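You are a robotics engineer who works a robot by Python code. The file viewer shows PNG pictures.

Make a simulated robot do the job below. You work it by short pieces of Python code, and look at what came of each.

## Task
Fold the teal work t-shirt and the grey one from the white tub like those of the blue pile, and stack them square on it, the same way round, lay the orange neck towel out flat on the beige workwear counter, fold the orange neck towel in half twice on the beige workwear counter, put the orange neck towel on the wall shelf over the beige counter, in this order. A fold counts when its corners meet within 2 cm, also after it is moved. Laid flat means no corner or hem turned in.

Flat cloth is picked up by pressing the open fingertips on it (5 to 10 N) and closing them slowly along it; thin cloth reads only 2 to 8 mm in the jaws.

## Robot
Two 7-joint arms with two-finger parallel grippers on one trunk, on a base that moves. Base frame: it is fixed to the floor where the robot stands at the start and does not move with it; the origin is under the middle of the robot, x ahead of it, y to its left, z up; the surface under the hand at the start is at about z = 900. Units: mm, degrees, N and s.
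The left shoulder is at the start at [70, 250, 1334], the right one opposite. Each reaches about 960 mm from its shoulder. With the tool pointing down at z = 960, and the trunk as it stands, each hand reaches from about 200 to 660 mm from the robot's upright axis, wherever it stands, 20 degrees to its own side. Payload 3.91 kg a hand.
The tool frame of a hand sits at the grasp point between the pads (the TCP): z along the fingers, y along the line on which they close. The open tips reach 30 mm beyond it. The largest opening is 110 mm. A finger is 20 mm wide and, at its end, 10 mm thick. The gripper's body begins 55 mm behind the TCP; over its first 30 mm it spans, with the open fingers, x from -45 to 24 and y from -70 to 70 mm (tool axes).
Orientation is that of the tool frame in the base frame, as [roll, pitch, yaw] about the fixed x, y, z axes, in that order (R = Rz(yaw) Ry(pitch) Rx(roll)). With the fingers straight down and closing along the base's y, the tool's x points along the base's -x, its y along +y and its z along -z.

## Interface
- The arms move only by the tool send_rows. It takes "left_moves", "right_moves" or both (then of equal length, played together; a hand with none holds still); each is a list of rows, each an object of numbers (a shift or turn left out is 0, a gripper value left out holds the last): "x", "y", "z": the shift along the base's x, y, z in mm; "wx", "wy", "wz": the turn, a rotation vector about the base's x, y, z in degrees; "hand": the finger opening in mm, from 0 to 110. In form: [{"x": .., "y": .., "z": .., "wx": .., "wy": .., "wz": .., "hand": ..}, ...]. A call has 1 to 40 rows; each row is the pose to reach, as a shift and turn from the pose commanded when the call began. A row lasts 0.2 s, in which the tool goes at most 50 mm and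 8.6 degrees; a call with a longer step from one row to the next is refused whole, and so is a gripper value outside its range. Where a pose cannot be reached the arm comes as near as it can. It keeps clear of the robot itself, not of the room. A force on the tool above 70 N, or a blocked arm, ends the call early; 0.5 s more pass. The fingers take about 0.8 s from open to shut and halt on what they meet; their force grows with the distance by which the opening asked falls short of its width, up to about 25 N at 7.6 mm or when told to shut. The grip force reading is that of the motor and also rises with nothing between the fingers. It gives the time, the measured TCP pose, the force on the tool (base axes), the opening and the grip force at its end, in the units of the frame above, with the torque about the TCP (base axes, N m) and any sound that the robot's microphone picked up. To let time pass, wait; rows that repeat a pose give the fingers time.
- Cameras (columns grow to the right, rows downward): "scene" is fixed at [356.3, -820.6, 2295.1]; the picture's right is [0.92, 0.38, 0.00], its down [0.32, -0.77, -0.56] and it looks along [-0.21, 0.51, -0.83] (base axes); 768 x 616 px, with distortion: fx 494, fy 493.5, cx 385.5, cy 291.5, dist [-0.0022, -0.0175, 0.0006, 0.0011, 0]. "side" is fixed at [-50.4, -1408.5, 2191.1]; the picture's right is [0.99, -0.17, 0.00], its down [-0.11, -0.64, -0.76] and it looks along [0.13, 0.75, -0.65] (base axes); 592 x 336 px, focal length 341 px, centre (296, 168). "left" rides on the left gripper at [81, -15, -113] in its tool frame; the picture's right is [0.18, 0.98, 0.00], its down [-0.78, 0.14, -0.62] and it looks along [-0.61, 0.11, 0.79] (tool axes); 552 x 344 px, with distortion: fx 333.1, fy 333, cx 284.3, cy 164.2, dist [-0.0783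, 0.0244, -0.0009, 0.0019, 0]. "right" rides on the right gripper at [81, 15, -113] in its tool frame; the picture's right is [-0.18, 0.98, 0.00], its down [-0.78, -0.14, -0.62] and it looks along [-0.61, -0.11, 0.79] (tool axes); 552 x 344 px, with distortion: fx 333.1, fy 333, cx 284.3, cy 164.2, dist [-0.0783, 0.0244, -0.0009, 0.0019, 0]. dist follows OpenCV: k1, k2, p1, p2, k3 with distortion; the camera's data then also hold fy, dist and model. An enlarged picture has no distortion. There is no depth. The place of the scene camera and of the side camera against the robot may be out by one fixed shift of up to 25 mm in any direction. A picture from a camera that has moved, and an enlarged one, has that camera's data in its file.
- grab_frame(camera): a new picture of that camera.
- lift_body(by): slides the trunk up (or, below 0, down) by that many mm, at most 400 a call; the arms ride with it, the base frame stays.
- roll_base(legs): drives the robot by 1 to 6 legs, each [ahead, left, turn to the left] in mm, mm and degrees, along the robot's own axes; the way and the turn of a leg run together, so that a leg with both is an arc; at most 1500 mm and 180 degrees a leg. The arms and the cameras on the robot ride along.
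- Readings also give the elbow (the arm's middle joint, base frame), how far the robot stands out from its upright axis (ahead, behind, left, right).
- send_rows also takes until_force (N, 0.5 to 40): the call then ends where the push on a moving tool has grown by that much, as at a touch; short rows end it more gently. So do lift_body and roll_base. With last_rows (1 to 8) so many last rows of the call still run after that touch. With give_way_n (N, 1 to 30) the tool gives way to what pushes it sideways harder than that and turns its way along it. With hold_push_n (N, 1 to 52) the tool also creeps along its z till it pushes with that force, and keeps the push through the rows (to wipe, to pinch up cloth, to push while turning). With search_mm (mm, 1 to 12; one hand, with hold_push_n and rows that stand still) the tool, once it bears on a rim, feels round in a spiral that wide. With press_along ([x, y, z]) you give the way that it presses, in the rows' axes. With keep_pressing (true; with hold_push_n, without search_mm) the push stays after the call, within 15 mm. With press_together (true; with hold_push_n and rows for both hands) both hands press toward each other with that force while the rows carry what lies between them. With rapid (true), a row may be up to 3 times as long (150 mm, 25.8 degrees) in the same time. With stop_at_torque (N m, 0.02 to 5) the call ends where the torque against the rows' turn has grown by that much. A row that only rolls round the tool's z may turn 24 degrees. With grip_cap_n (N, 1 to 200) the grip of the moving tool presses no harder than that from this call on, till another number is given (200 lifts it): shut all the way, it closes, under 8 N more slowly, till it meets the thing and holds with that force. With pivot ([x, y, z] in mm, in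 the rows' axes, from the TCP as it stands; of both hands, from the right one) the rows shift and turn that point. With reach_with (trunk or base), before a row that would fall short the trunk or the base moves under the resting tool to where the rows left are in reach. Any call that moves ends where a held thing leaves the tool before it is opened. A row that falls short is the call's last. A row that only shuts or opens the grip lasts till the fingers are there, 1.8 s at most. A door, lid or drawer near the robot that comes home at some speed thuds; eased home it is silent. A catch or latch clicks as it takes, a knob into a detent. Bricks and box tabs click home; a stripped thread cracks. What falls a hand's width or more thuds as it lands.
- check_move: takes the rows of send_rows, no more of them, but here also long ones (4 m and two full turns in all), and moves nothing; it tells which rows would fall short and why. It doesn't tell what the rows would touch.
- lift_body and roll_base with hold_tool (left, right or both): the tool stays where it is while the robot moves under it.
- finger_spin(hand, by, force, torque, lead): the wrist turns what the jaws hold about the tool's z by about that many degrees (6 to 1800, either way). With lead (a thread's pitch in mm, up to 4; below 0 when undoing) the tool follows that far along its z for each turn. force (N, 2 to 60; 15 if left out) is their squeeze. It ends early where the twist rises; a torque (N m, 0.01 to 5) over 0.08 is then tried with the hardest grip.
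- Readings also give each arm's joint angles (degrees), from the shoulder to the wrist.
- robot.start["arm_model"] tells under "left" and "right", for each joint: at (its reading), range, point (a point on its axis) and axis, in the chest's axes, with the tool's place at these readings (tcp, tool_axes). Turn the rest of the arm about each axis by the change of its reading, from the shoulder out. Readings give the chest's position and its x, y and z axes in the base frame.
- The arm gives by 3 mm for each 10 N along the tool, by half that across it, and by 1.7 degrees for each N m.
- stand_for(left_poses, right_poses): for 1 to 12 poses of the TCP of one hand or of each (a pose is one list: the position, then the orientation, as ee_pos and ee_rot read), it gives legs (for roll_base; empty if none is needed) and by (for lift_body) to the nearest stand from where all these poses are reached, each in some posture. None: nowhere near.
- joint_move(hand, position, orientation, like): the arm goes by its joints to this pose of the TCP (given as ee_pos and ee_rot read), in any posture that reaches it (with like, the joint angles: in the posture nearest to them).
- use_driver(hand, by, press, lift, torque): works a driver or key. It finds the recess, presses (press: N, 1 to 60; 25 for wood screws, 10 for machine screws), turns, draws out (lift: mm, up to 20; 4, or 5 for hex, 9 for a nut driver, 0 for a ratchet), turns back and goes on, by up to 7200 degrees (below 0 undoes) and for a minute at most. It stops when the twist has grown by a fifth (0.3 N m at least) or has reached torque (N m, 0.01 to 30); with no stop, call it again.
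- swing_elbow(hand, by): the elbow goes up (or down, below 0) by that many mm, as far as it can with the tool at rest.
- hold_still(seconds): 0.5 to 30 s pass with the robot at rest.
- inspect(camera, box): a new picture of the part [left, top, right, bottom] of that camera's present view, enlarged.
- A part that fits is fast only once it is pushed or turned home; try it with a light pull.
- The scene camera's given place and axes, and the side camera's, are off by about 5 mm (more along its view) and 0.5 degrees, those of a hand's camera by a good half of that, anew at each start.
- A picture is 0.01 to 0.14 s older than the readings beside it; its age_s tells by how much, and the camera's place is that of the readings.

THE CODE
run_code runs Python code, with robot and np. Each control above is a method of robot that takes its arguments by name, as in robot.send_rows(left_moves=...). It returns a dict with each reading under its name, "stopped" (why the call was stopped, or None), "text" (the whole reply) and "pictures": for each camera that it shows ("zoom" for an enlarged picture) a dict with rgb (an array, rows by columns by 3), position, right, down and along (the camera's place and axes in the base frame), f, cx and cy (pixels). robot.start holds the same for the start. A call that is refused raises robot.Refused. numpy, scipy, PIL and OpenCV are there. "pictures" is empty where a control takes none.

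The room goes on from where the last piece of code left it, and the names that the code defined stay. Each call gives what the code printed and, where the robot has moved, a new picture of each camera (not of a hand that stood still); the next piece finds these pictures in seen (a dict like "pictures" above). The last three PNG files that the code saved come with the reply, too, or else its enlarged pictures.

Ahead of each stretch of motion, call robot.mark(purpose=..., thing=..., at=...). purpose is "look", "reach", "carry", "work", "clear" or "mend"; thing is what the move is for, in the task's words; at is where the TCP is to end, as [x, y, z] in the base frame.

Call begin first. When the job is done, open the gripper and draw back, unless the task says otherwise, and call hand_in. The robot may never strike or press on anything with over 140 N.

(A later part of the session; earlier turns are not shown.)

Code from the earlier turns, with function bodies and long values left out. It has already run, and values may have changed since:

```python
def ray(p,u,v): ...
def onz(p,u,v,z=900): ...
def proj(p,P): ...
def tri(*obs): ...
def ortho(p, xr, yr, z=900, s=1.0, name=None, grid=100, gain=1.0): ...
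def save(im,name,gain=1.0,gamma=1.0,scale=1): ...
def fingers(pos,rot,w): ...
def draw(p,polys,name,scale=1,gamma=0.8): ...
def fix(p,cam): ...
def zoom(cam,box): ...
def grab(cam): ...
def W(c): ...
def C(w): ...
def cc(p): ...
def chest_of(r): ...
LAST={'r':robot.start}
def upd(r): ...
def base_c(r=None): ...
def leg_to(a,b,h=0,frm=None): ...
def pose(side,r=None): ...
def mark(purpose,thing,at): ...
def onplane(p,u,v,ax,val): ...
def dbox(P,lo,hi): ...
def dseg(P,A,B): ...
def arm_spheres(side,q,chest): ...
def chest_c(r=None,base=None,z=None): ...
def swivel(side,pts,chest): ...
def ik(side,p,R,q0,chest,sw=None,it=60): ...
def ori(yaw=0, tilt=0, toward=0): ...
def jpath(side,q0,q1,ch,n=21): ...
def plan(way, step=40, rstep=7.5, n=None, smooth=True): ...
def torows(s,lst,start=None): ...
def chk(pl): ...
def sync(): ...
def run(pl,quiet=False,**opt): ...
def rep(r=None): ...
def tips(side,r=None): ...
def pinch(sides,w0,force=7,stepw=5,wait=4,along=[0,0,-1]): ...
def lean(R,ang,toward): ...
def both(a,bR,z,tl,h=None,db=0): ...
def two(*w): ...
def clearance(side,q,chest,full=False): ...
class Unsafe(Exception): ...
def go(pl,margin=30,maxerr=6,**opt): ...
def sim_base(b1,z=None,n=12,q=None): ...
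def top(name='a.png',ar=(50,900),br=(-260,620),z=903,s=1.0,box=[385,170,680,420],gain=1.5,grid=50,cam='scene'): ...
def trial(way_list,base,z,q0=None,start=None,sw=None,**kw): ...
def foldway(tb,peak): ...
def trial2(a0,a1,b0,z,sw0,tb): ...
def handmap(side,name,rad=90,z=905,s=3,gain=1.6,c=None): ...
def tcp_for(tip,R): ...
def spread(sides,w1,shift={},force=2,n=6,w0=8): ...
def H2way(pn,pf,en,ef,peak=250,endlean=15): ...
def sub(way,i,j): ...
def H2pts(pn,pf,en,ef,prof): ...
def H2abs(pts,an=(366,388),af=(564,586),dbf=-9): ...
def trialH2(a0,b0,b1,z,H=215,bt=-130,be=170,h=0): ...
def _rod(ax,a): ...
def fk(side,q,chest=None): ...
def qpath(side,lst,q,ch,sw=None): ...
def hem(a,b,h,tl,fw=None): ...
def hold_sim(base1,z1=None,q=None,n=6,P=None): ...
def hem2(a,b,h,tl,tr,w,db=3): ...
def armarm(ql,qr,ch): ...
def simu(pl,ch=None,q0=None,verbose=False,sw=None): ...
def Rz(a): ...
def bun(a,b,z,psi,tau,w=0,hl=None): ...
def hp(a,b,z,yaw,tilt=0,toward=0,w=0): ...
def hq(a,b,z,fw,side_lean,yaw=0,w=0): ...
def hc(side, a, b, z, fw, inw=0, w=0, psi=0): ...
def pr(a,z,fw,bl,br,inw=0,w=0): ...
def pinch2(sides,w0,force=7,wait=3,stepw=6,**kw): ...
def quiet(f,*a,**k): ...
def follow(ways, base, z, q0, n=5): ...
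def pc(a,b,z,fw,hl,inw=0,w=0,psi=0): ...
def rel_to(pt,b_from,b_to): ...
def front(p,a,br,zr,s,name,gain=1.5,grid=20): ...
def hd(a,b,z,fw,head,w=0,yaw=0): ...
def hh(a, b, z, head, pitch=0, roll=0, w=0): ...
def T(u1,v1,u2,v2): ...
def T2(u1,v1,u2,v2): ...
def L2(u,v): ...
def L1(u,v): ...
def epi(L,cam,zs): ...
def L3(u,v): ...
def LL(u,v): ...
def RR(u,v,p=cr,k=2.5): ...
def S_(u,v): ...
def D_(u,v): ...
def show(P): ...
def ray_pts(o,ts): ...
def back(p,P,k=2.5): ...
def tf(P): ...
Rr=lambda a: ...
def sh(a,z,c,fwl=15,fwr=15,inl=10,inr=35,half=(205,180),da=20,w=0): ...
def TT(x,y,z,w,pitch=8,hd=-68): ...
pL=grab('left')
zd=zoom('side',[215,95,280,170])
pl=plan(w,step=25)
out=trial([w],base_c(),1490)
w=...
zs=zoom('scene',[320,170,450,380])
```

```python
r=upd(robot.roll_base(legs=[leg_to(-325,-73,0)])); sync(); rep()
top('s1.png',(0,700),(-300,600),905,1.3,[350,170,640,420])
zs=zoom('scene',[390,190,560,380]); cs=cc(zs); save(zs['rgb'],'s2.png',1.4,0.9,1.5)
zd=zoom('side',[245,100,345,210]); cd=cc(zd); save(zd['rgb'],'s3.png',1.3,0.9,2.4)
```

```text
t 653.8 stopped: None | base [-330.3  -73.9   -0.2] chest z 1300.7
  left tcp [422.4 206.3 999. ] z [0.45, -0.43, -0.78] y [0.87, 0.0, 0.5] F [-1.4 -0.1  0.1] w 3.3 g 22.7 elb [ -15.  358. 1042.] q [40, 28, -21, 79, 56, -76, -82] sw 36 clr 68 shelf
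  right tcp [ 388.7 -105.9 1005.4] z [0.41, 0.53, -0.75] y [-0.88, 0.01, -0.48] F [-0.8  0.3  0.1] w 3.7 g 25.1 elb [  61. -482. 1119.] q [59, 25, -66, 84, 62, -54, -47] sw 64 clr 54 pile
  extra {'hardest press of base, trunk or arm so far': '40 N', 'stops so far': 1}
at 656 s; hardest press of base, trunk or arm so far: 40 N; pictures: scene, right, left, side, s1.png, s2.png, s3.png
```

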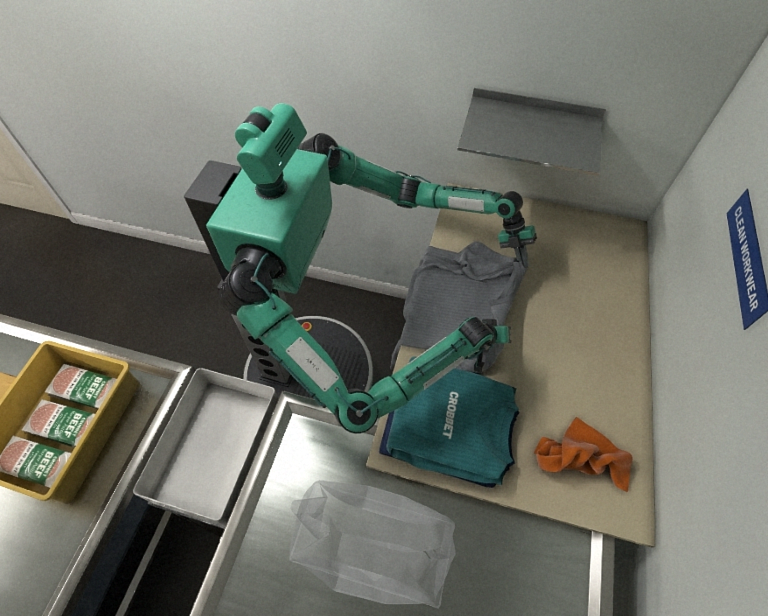

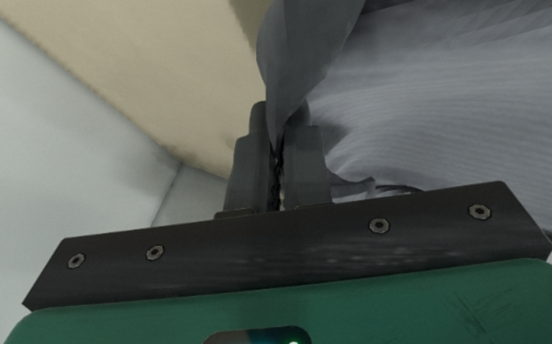

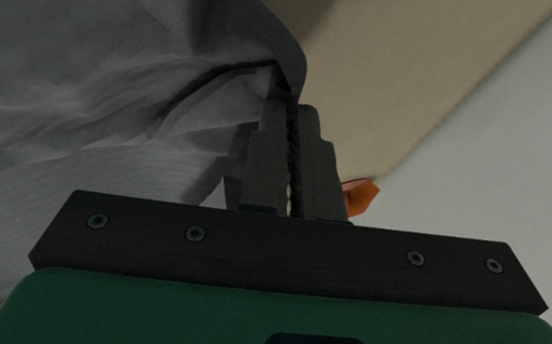

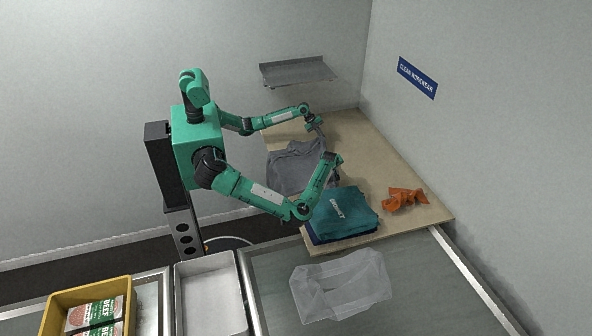

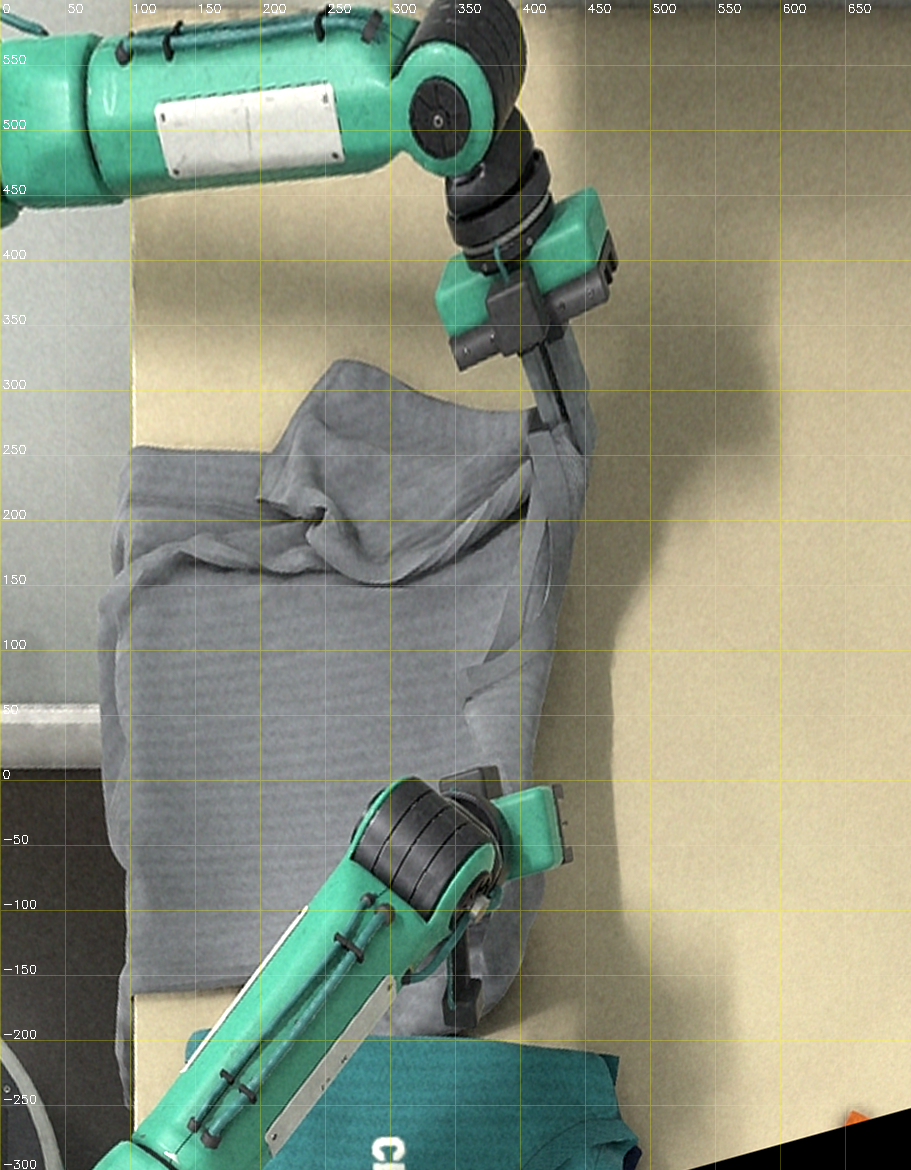

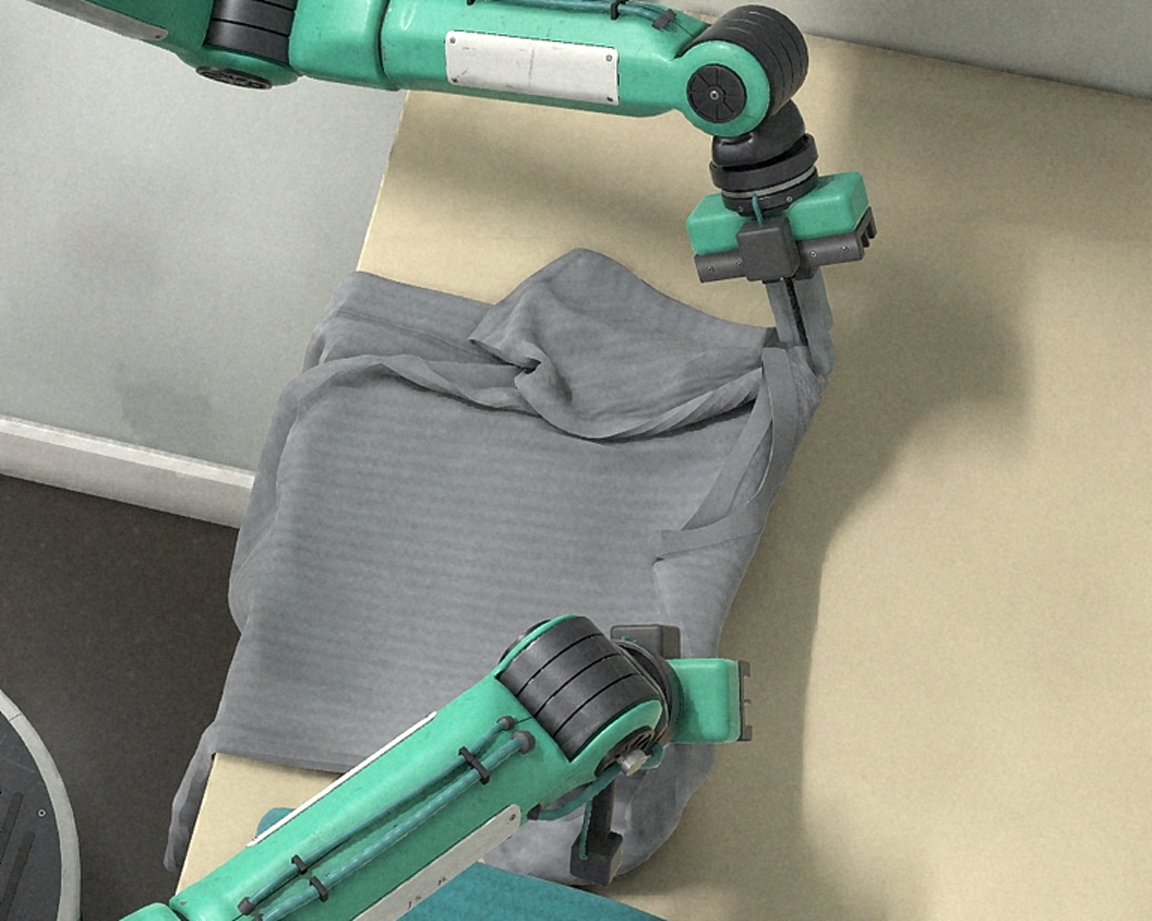

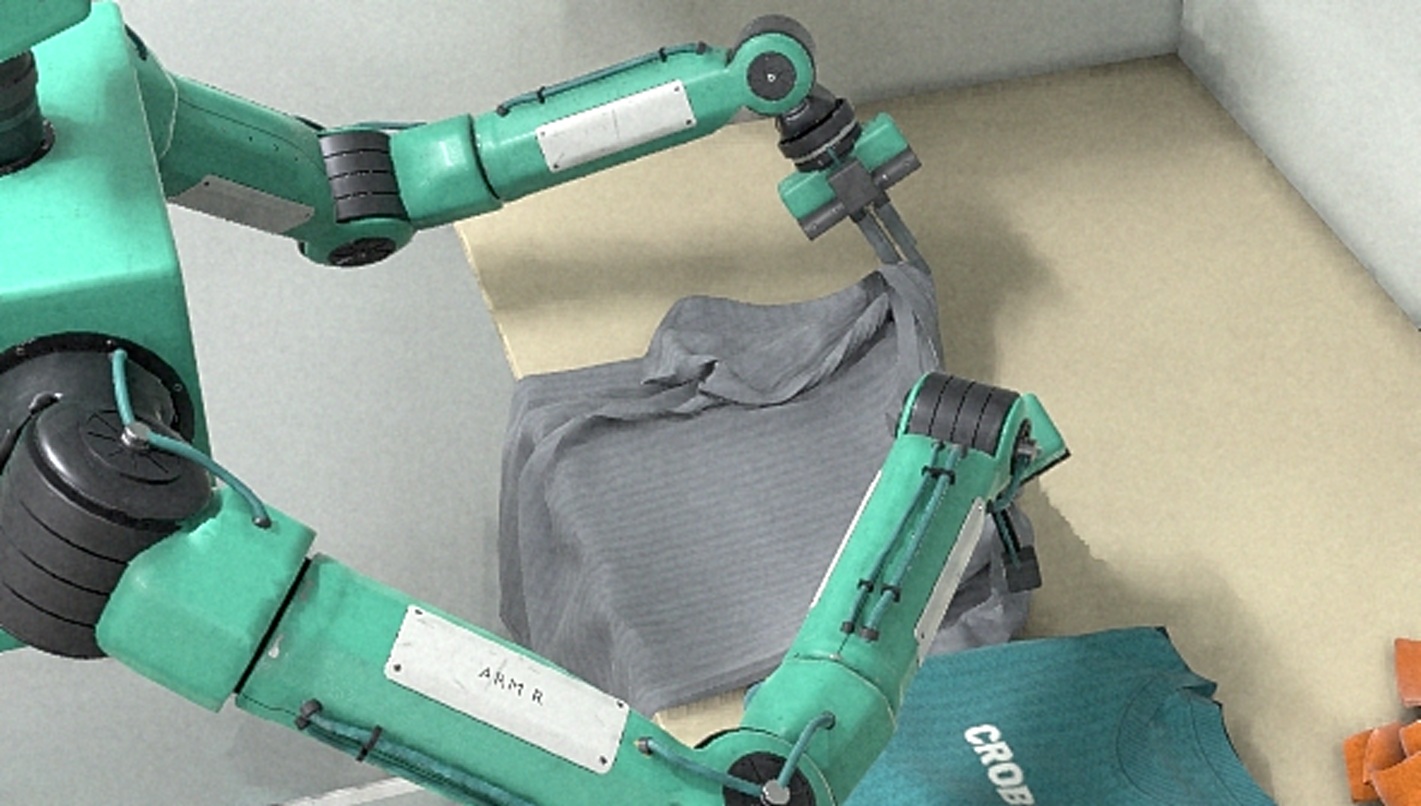

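```python
zs=zoom('scene',[445,235,530,290]); cs=cc(zs); save(zs['rgb'],'s1.png',1.7,1.0,1.7)
zd=zoom('side',[282,133,332,160]); cd=cc(zd); save(zd['rgb'],'s2.png',1.5,1.0,2.4)
zl=zoom('left',[0,0,320,210]); cl=cc(zl); save(zl['rgb'],'s3.png',2.2,0.9,2.4)
```

```text
at 656 s; hardest press of base, trunk or arm so far: 40 N; pictures: s1.png, s2.png, s3.png
```

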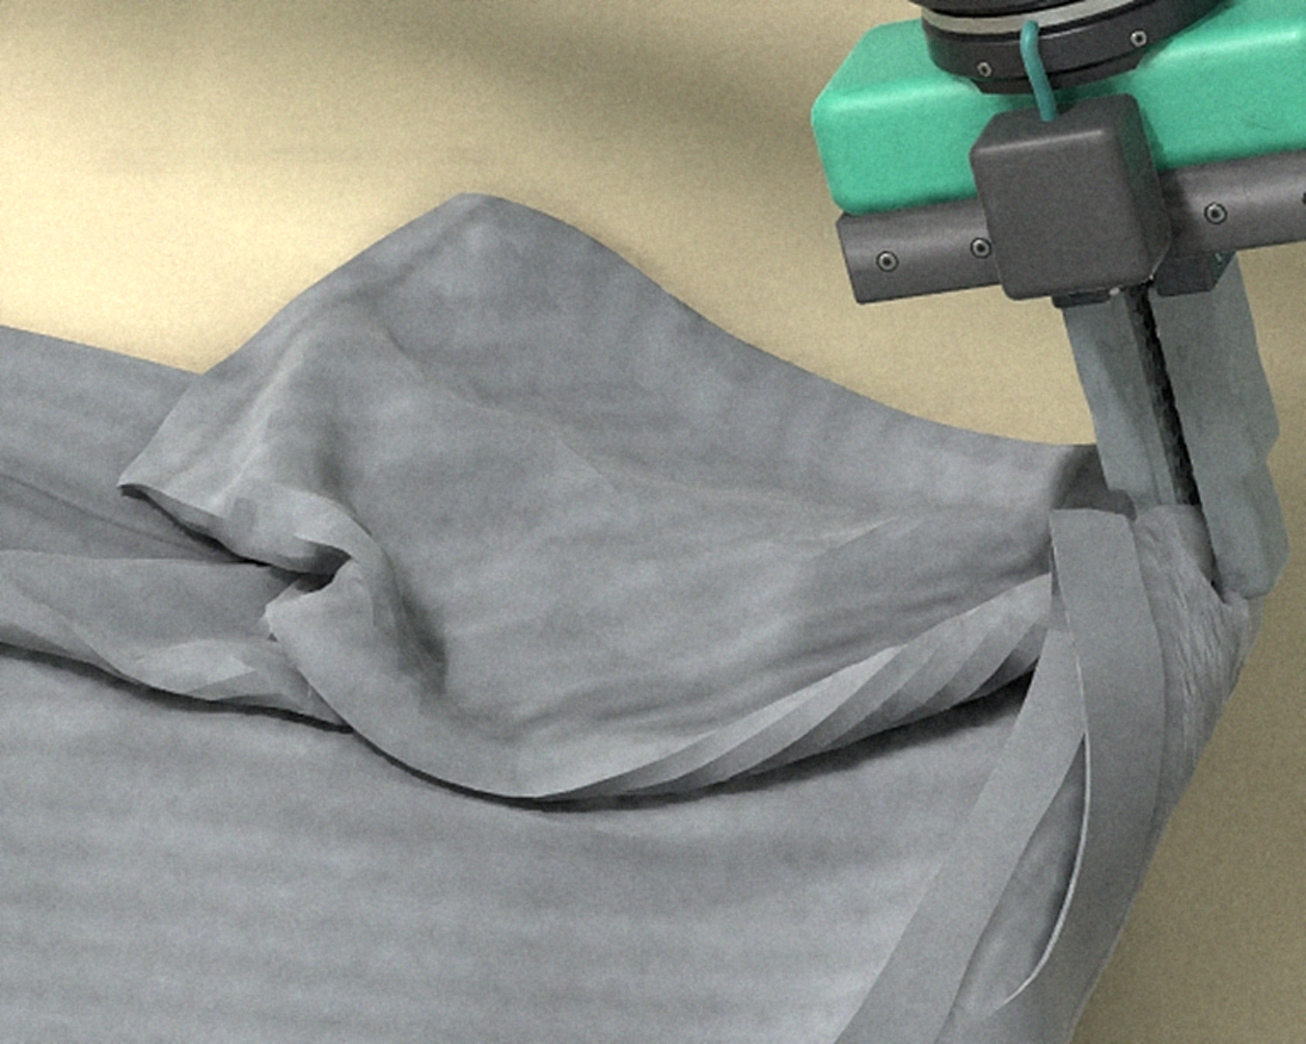

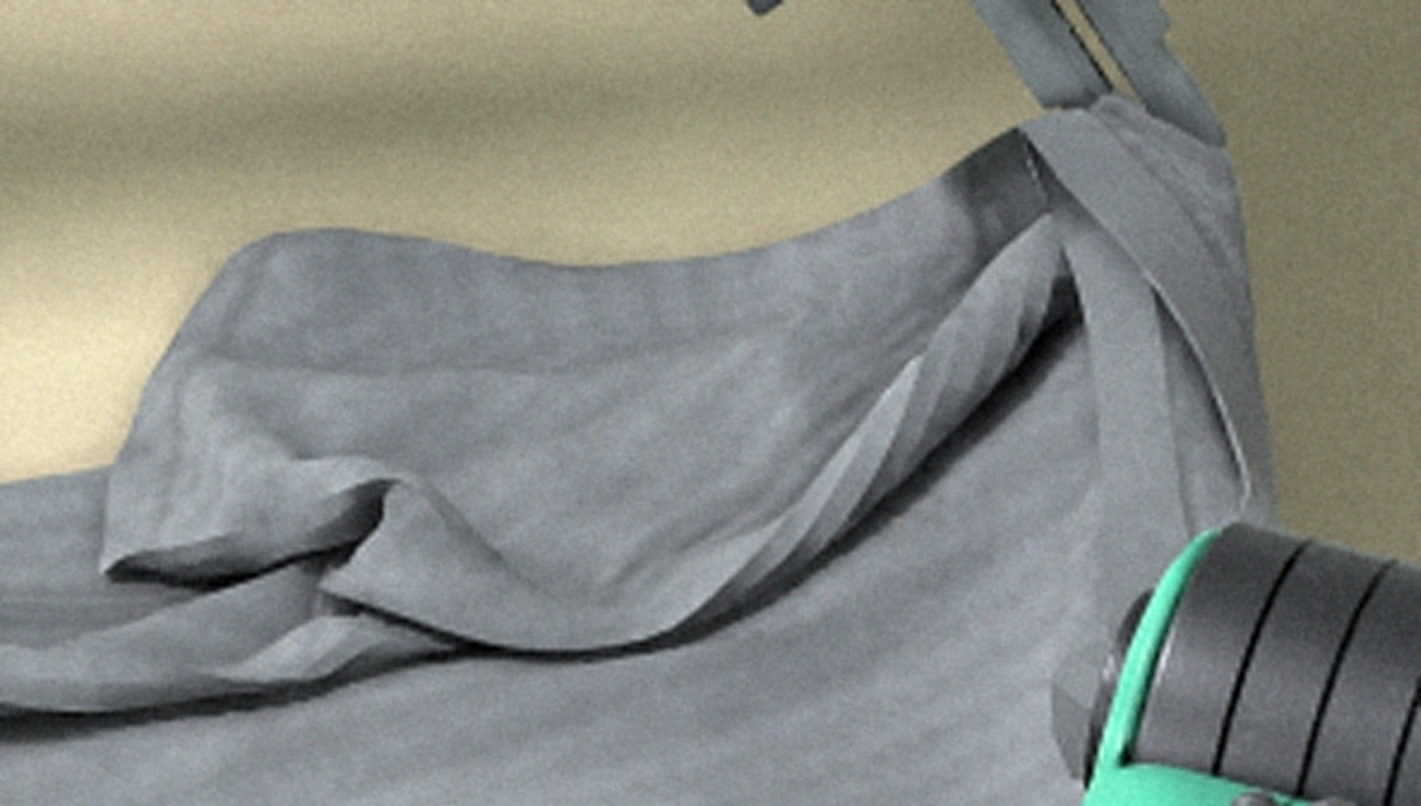

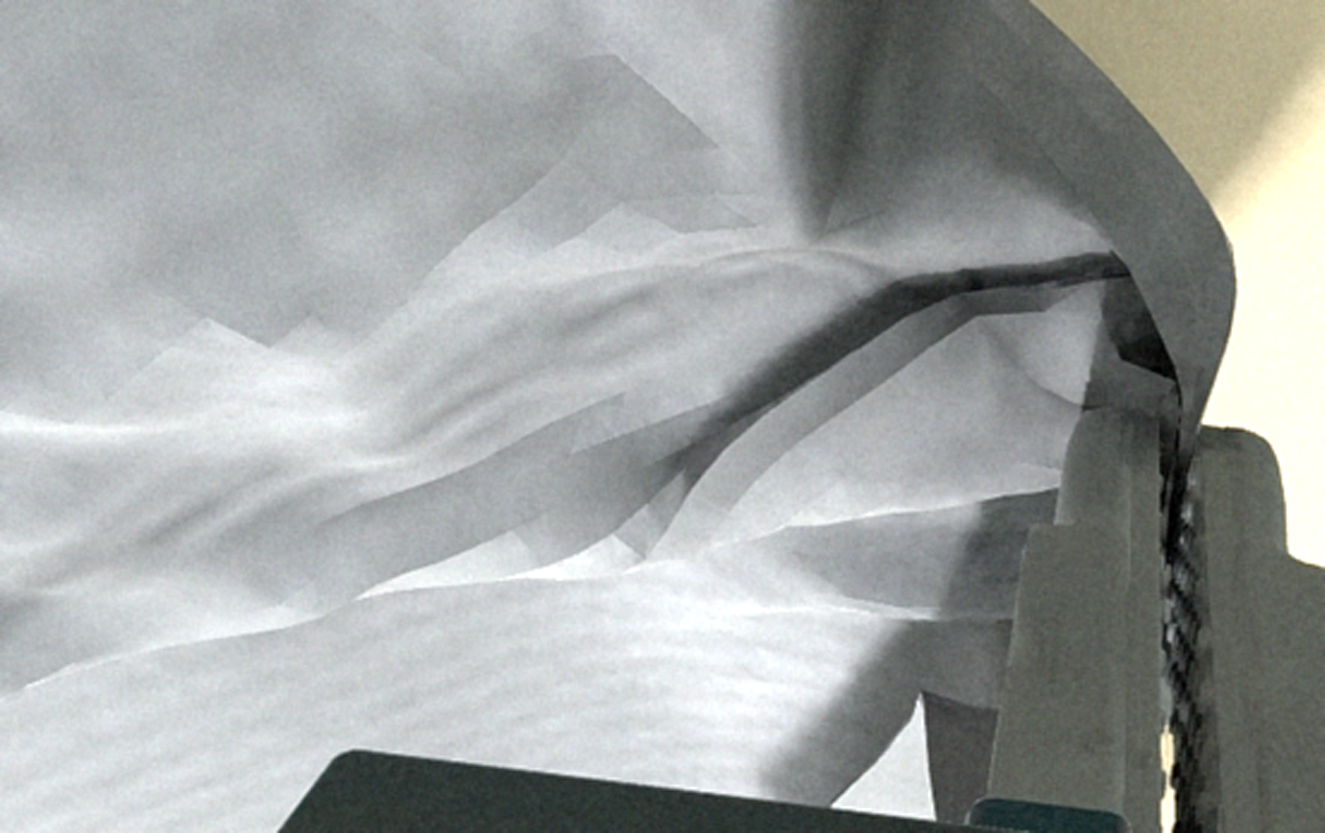

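```python
mark('mend','grey work t-shirt',(420,260,1010))
go(plan(two((hc('left',462,196,940,20,18,0,0),hc('right',425,-88,955,22,25,0,0)),(hc('left',484,198,914,12,12,0,0),hc('right',446,-88,932,18,20,0,0))),step=16),margin=15)
go(plan({'left':[hc('left',486,198,915,12,12,26,0)]},n=2),quiet=True,margin=10)
go(plan({'left':[hc('left',492,204,950,10,10,30,0),hc('left',440,265,985,8,5,30,0)]},step=25),margin=10)
top('s1.png',(100,600),(50,450),908,2.2,[420,200,590,340])
pL=grab('left'); cL=cc(pL); save(pL['rgb'],'s2.png',1.9,0.9,2.4)
zd=zoom('side',[282,125,342,165]); cd=cc(zd); save(zd['rgb'],'s3.png',1.5,1.0,2.4)
```

```text
sim left 5 rows; clear (68, 'counter', 18, 4) err 0 q [57, 18, -32, 47, 46, -82, -82] elb [  72.  290. 1105.] sw 37
 sim right 5 rows; clear (37, 'pile', 19, 4) err 0 q [65, 14, -69, 61, 65, -63, -51] elb [  99. -402. 1140.] sw 66
t 657.7 stopped: None | base [-330.3  -73.9   -0.2] chest z 1300.5
  left tcp [479.2 204.6 941.6] z [0.2, -0.21, -0.96] y [0.98, 0.0, 0.21] F [-1.3 -0.4  2.2] w 3.3 g 22.7 elb [  69.  292. 1103.] q [56, 19, -32, 48, 46, -82, -82] sw 38 clr 69 counter
  right tcp [438.  -97.8 958. ] z [0.29, 0.34, -0.89] y [-0.95, 0.0, -0.31] F [-0.9 -0.3  0.4] w 3.7 g 24.8 elb [  98. -405. 1139.] q [65, 14, -69, 62, 65, -64, -50] sw 65 clr 39 pile
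  extra {'hardest press of base, trunk or arm so far': '40 N', 'stops so far': 1}
 sim left 2 rows; clear (68, 'counter', 18, 0) err 0 q [57, 18, -32, 47, 46, -82, -83] elb [  74.  290. 1106.] sw 37
 sim left 5 rows; clear (24, 'shelf', 14, 4) err 0 q [57, 27, -32, 62, 46, -97, -77] elb [  55.  347. 1116.] sw 42
t 661.3 stopped: None | base [-330.3  -73.9   -0.2] chest z 1300.5
  left tcp [ 435.8  267.1 1014.4] z [0.14, -0.09, -0.99] y [0.99, 0.0, 0.14] F [-0.2  0.4  0.2] w 30.3 g 0.1 elb [  50.  349. 1114.] q [56, 28, -32, 63, 46, -97, -77] sw 42 clr 22 shelf
  right tcp [439.1 -97.8 957.3] z [0.29, 0.34, -0.89] y [-0.95, 0.0, -0.31] F [-0.9 -0.2  0.1] w 3.7 g 25.1 elb [  98. -405. 1139.] q [65, 14, -69, 62, 65, -64, -50] sw 65 clr 38 pile
  extra {'hardest press of base, trunk or arm so far': '40 N', 'stops so far': 1}
at 661 s; hardest press of base, trunk or arm so far: 40 N; pictures: scene, right, left, side, s1.png, s2.png, s3.png
```

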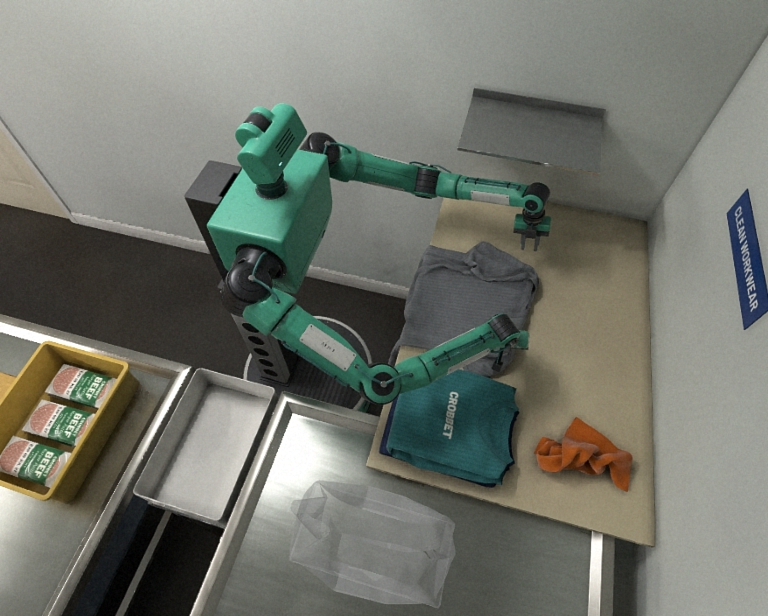

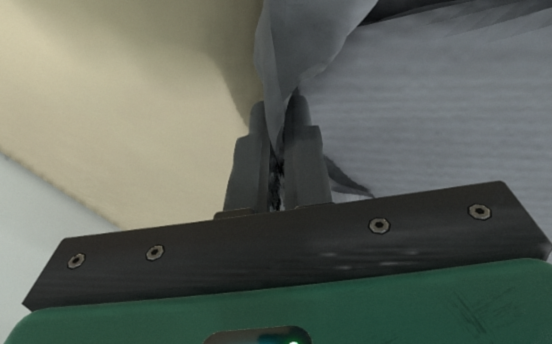

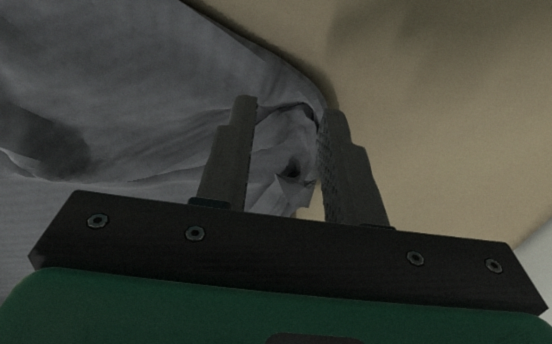

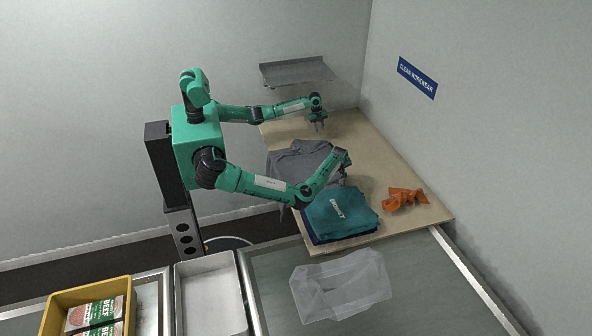

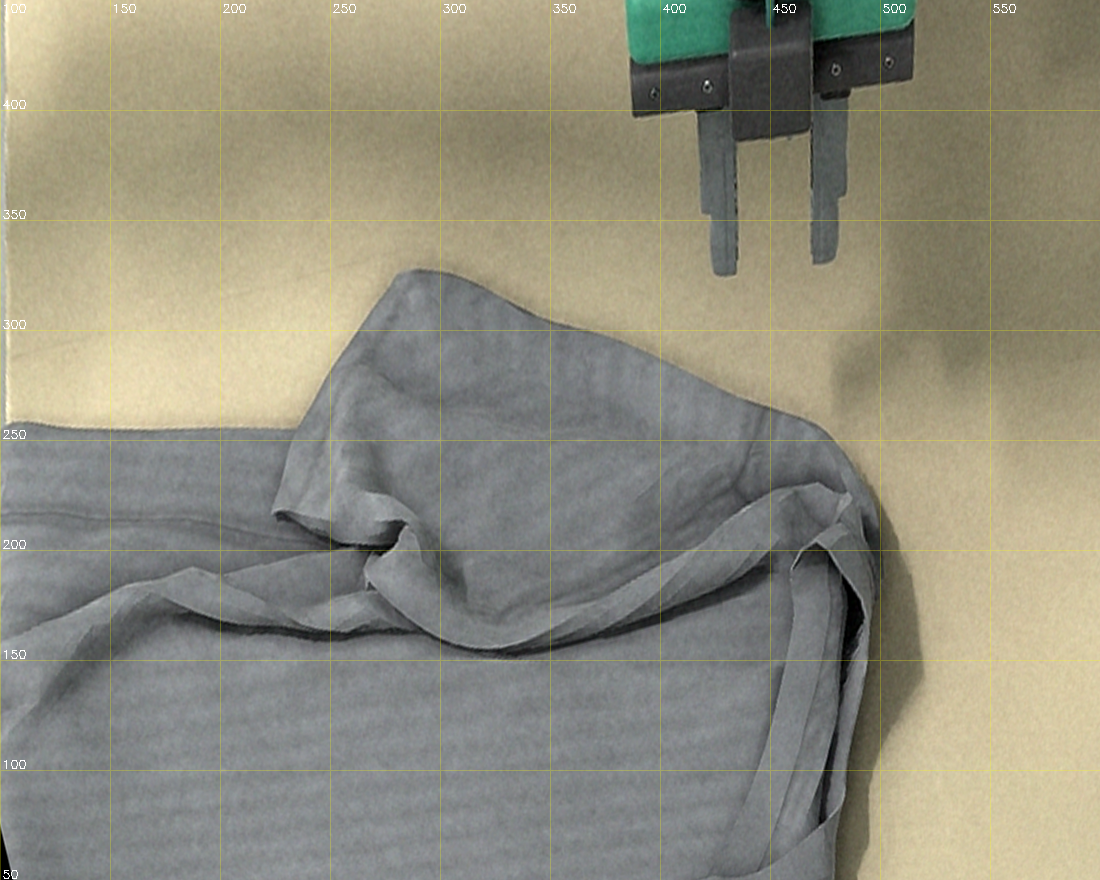

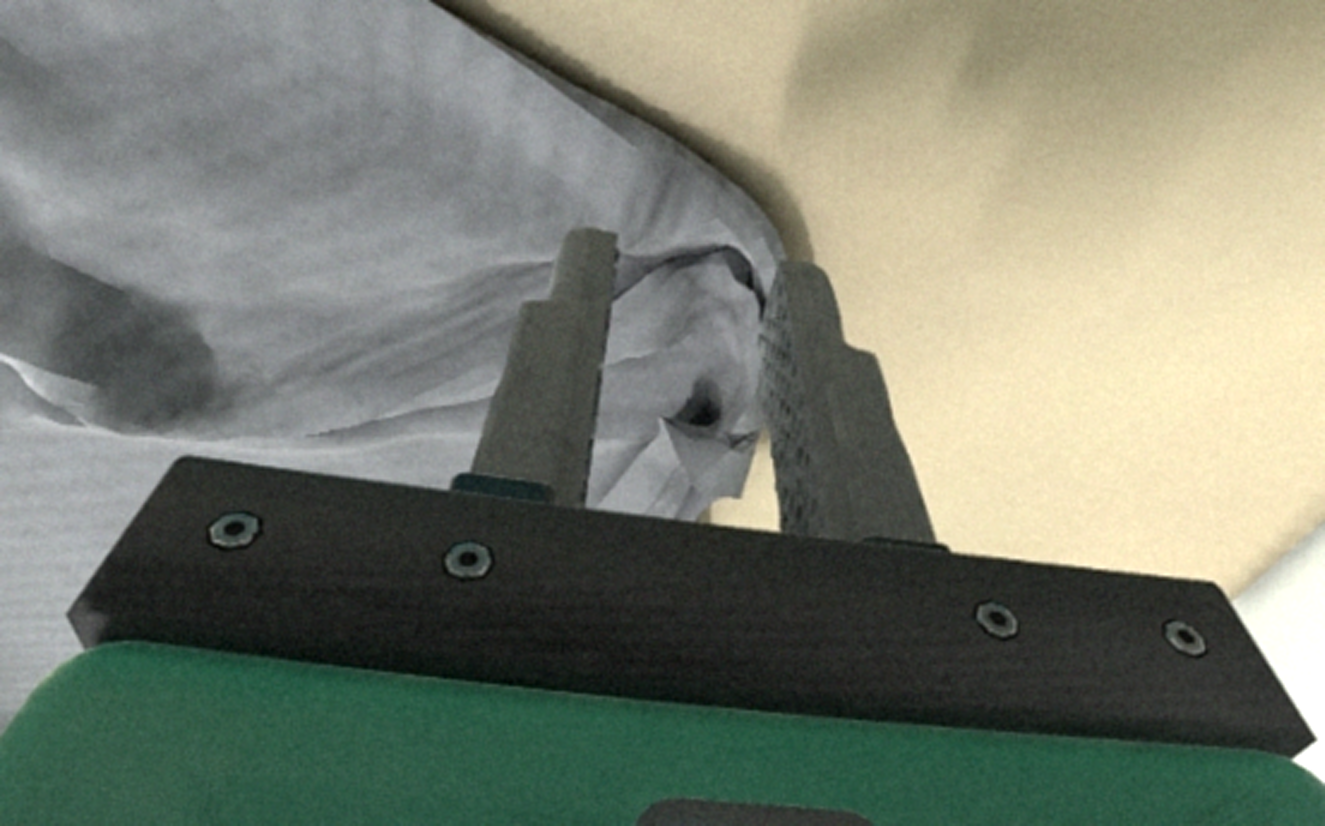

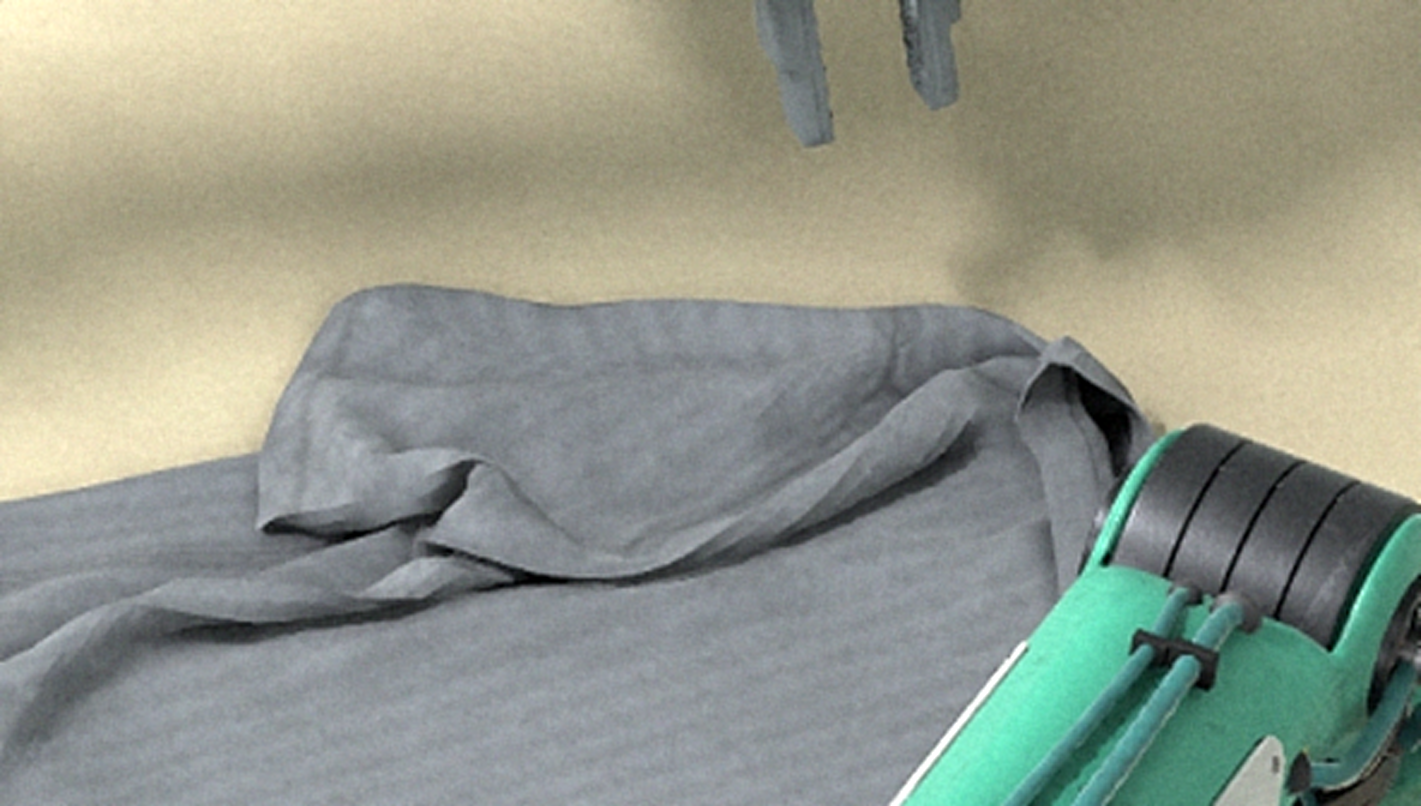

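```python
zl=zoom('left',[170,50,340,170]); cl=cc(zl); save(zl['rgb'],'s1.png',2.2,0.9,2.4)
print(tri((cd,885/2.4,388/2.4),(cL,628/2.4,250/2.4)))
handmap('left','s2.png',rad=90,z=910,s=4.5,gain=2.0,c=(430,230))
import inspect as _i
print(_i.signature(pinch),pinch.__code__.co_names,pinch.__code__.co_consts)
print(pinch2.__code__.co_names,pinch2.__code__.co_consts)
```

```text
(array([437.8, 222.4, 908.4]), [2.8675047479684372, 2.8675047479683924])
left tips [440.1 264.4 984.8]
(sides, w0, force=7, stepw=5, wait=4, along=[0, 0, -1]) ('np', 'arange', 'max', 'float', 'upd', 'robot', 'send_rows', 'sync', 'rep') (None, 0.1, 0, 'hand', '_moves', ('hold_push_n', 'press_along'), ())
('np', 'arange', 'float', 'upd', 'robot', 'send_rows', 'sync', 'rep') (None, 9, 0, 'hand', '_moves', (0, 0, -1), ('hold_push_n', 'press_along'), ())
at 661 s; hardest press of base, trunk or arm so far: 40 N; pictures: s1.png, s2.png
```

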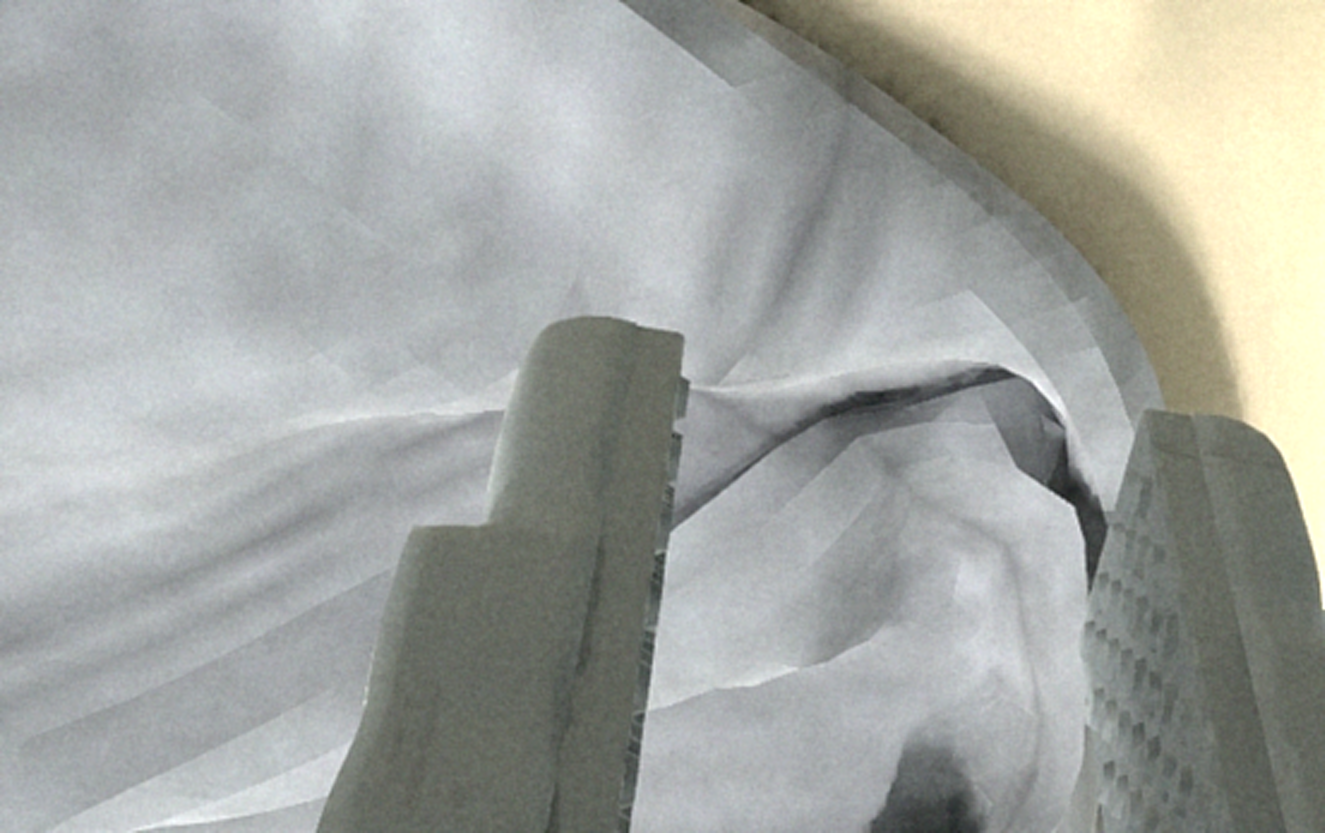

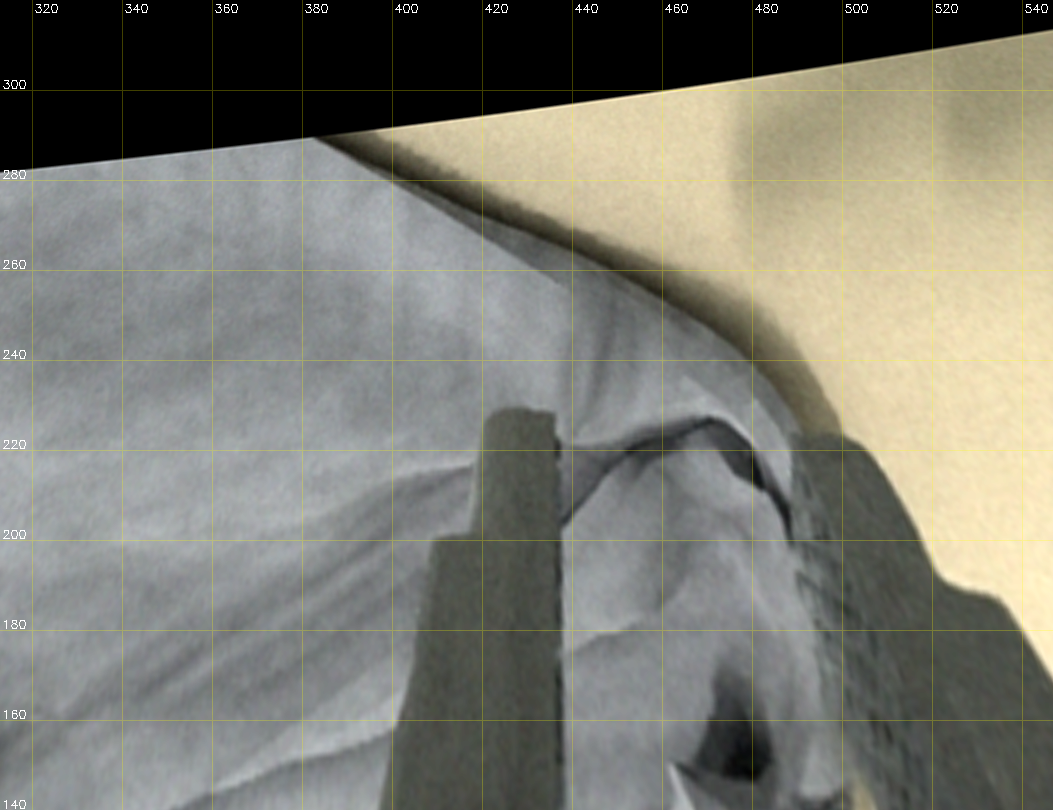

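```python
show(hp(424,228,930,-17,8,-17,32))
go(plan({'left':[hp(430,240,960,-50,8,-10,32),hp(424,228,930,-17,8,-17,32)]},step=25,rstep=8),margin=15,quiet=True)
go(plan({'left':[hp(424,228,898,-17,8,-17,32)]},step=5),margin=15,until_force=3)
pL=grab('left'); cL=cc(pL); save(pL['rgb'],'s2.png',1.9,0.9,2.4)
print(tips('left'))
```

```text
[420. 229. 960.] x [-0.9  0.3 -0.1] y [ 0.3  1.  -0. ] z [ 0.1 -0.  -1. ]
 sim left 10 rows; clear (32, 'shelf', 14, 0) err 0 q [48, 19, -22, 65, 30, -99, -6] elb [  40.  295. 1059.] sw 29
 sim left 7 rows; clear (62, 'counter', 18, 6) err 0 q [47, 18, -22, 62, 30, -95, -7] elb [  34.  291. 1050.] sw 29
t 665.8 stopped: stopped in row 7 (left hand): the force on the tool changed by as much as was asked; the commanded pose now lies on the row's line, as far along as the tool got | base [-330.3  -73.9   -0.2] chest z 1300.4
  left tcp [420.5 229.4 933. ] z [0.13, -0.04, -0.99] y [0.3, 0.95, -0.0] F [-0.4  0.3  1.8] w 30.3 g 0.1 elb [  31.  292. 1052.] q [47, 18, -22, 64, 30, -96, -7] sw 29 clr 71 counter
  right tcp [438.3 -97.7 958.1] z [0.29, 0.34, -0.89] y [-0.95, 0.0, -0.31] F [-1.3  0.5 -0.1] w 3.7 g 24.4 elb [  98. -405. 1139.] q [65, 14, -69, 62, 65, -64, -50] sw 65 clr 39 pile
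  extra {'hardest press of base, trunk or arm so far': '40 N', 'stops so far': 1, 'stopped in row 7 (left hand)': "the force on the tool changed by as much as was asked; the commanded pose now lies on the row's line, as far along as the tool got"}
[424.4 228.2 903.3]
at 666 s; hardest press of base, trunk or arm so far: 40 N; pictures: scene, left, side, s2.png
```

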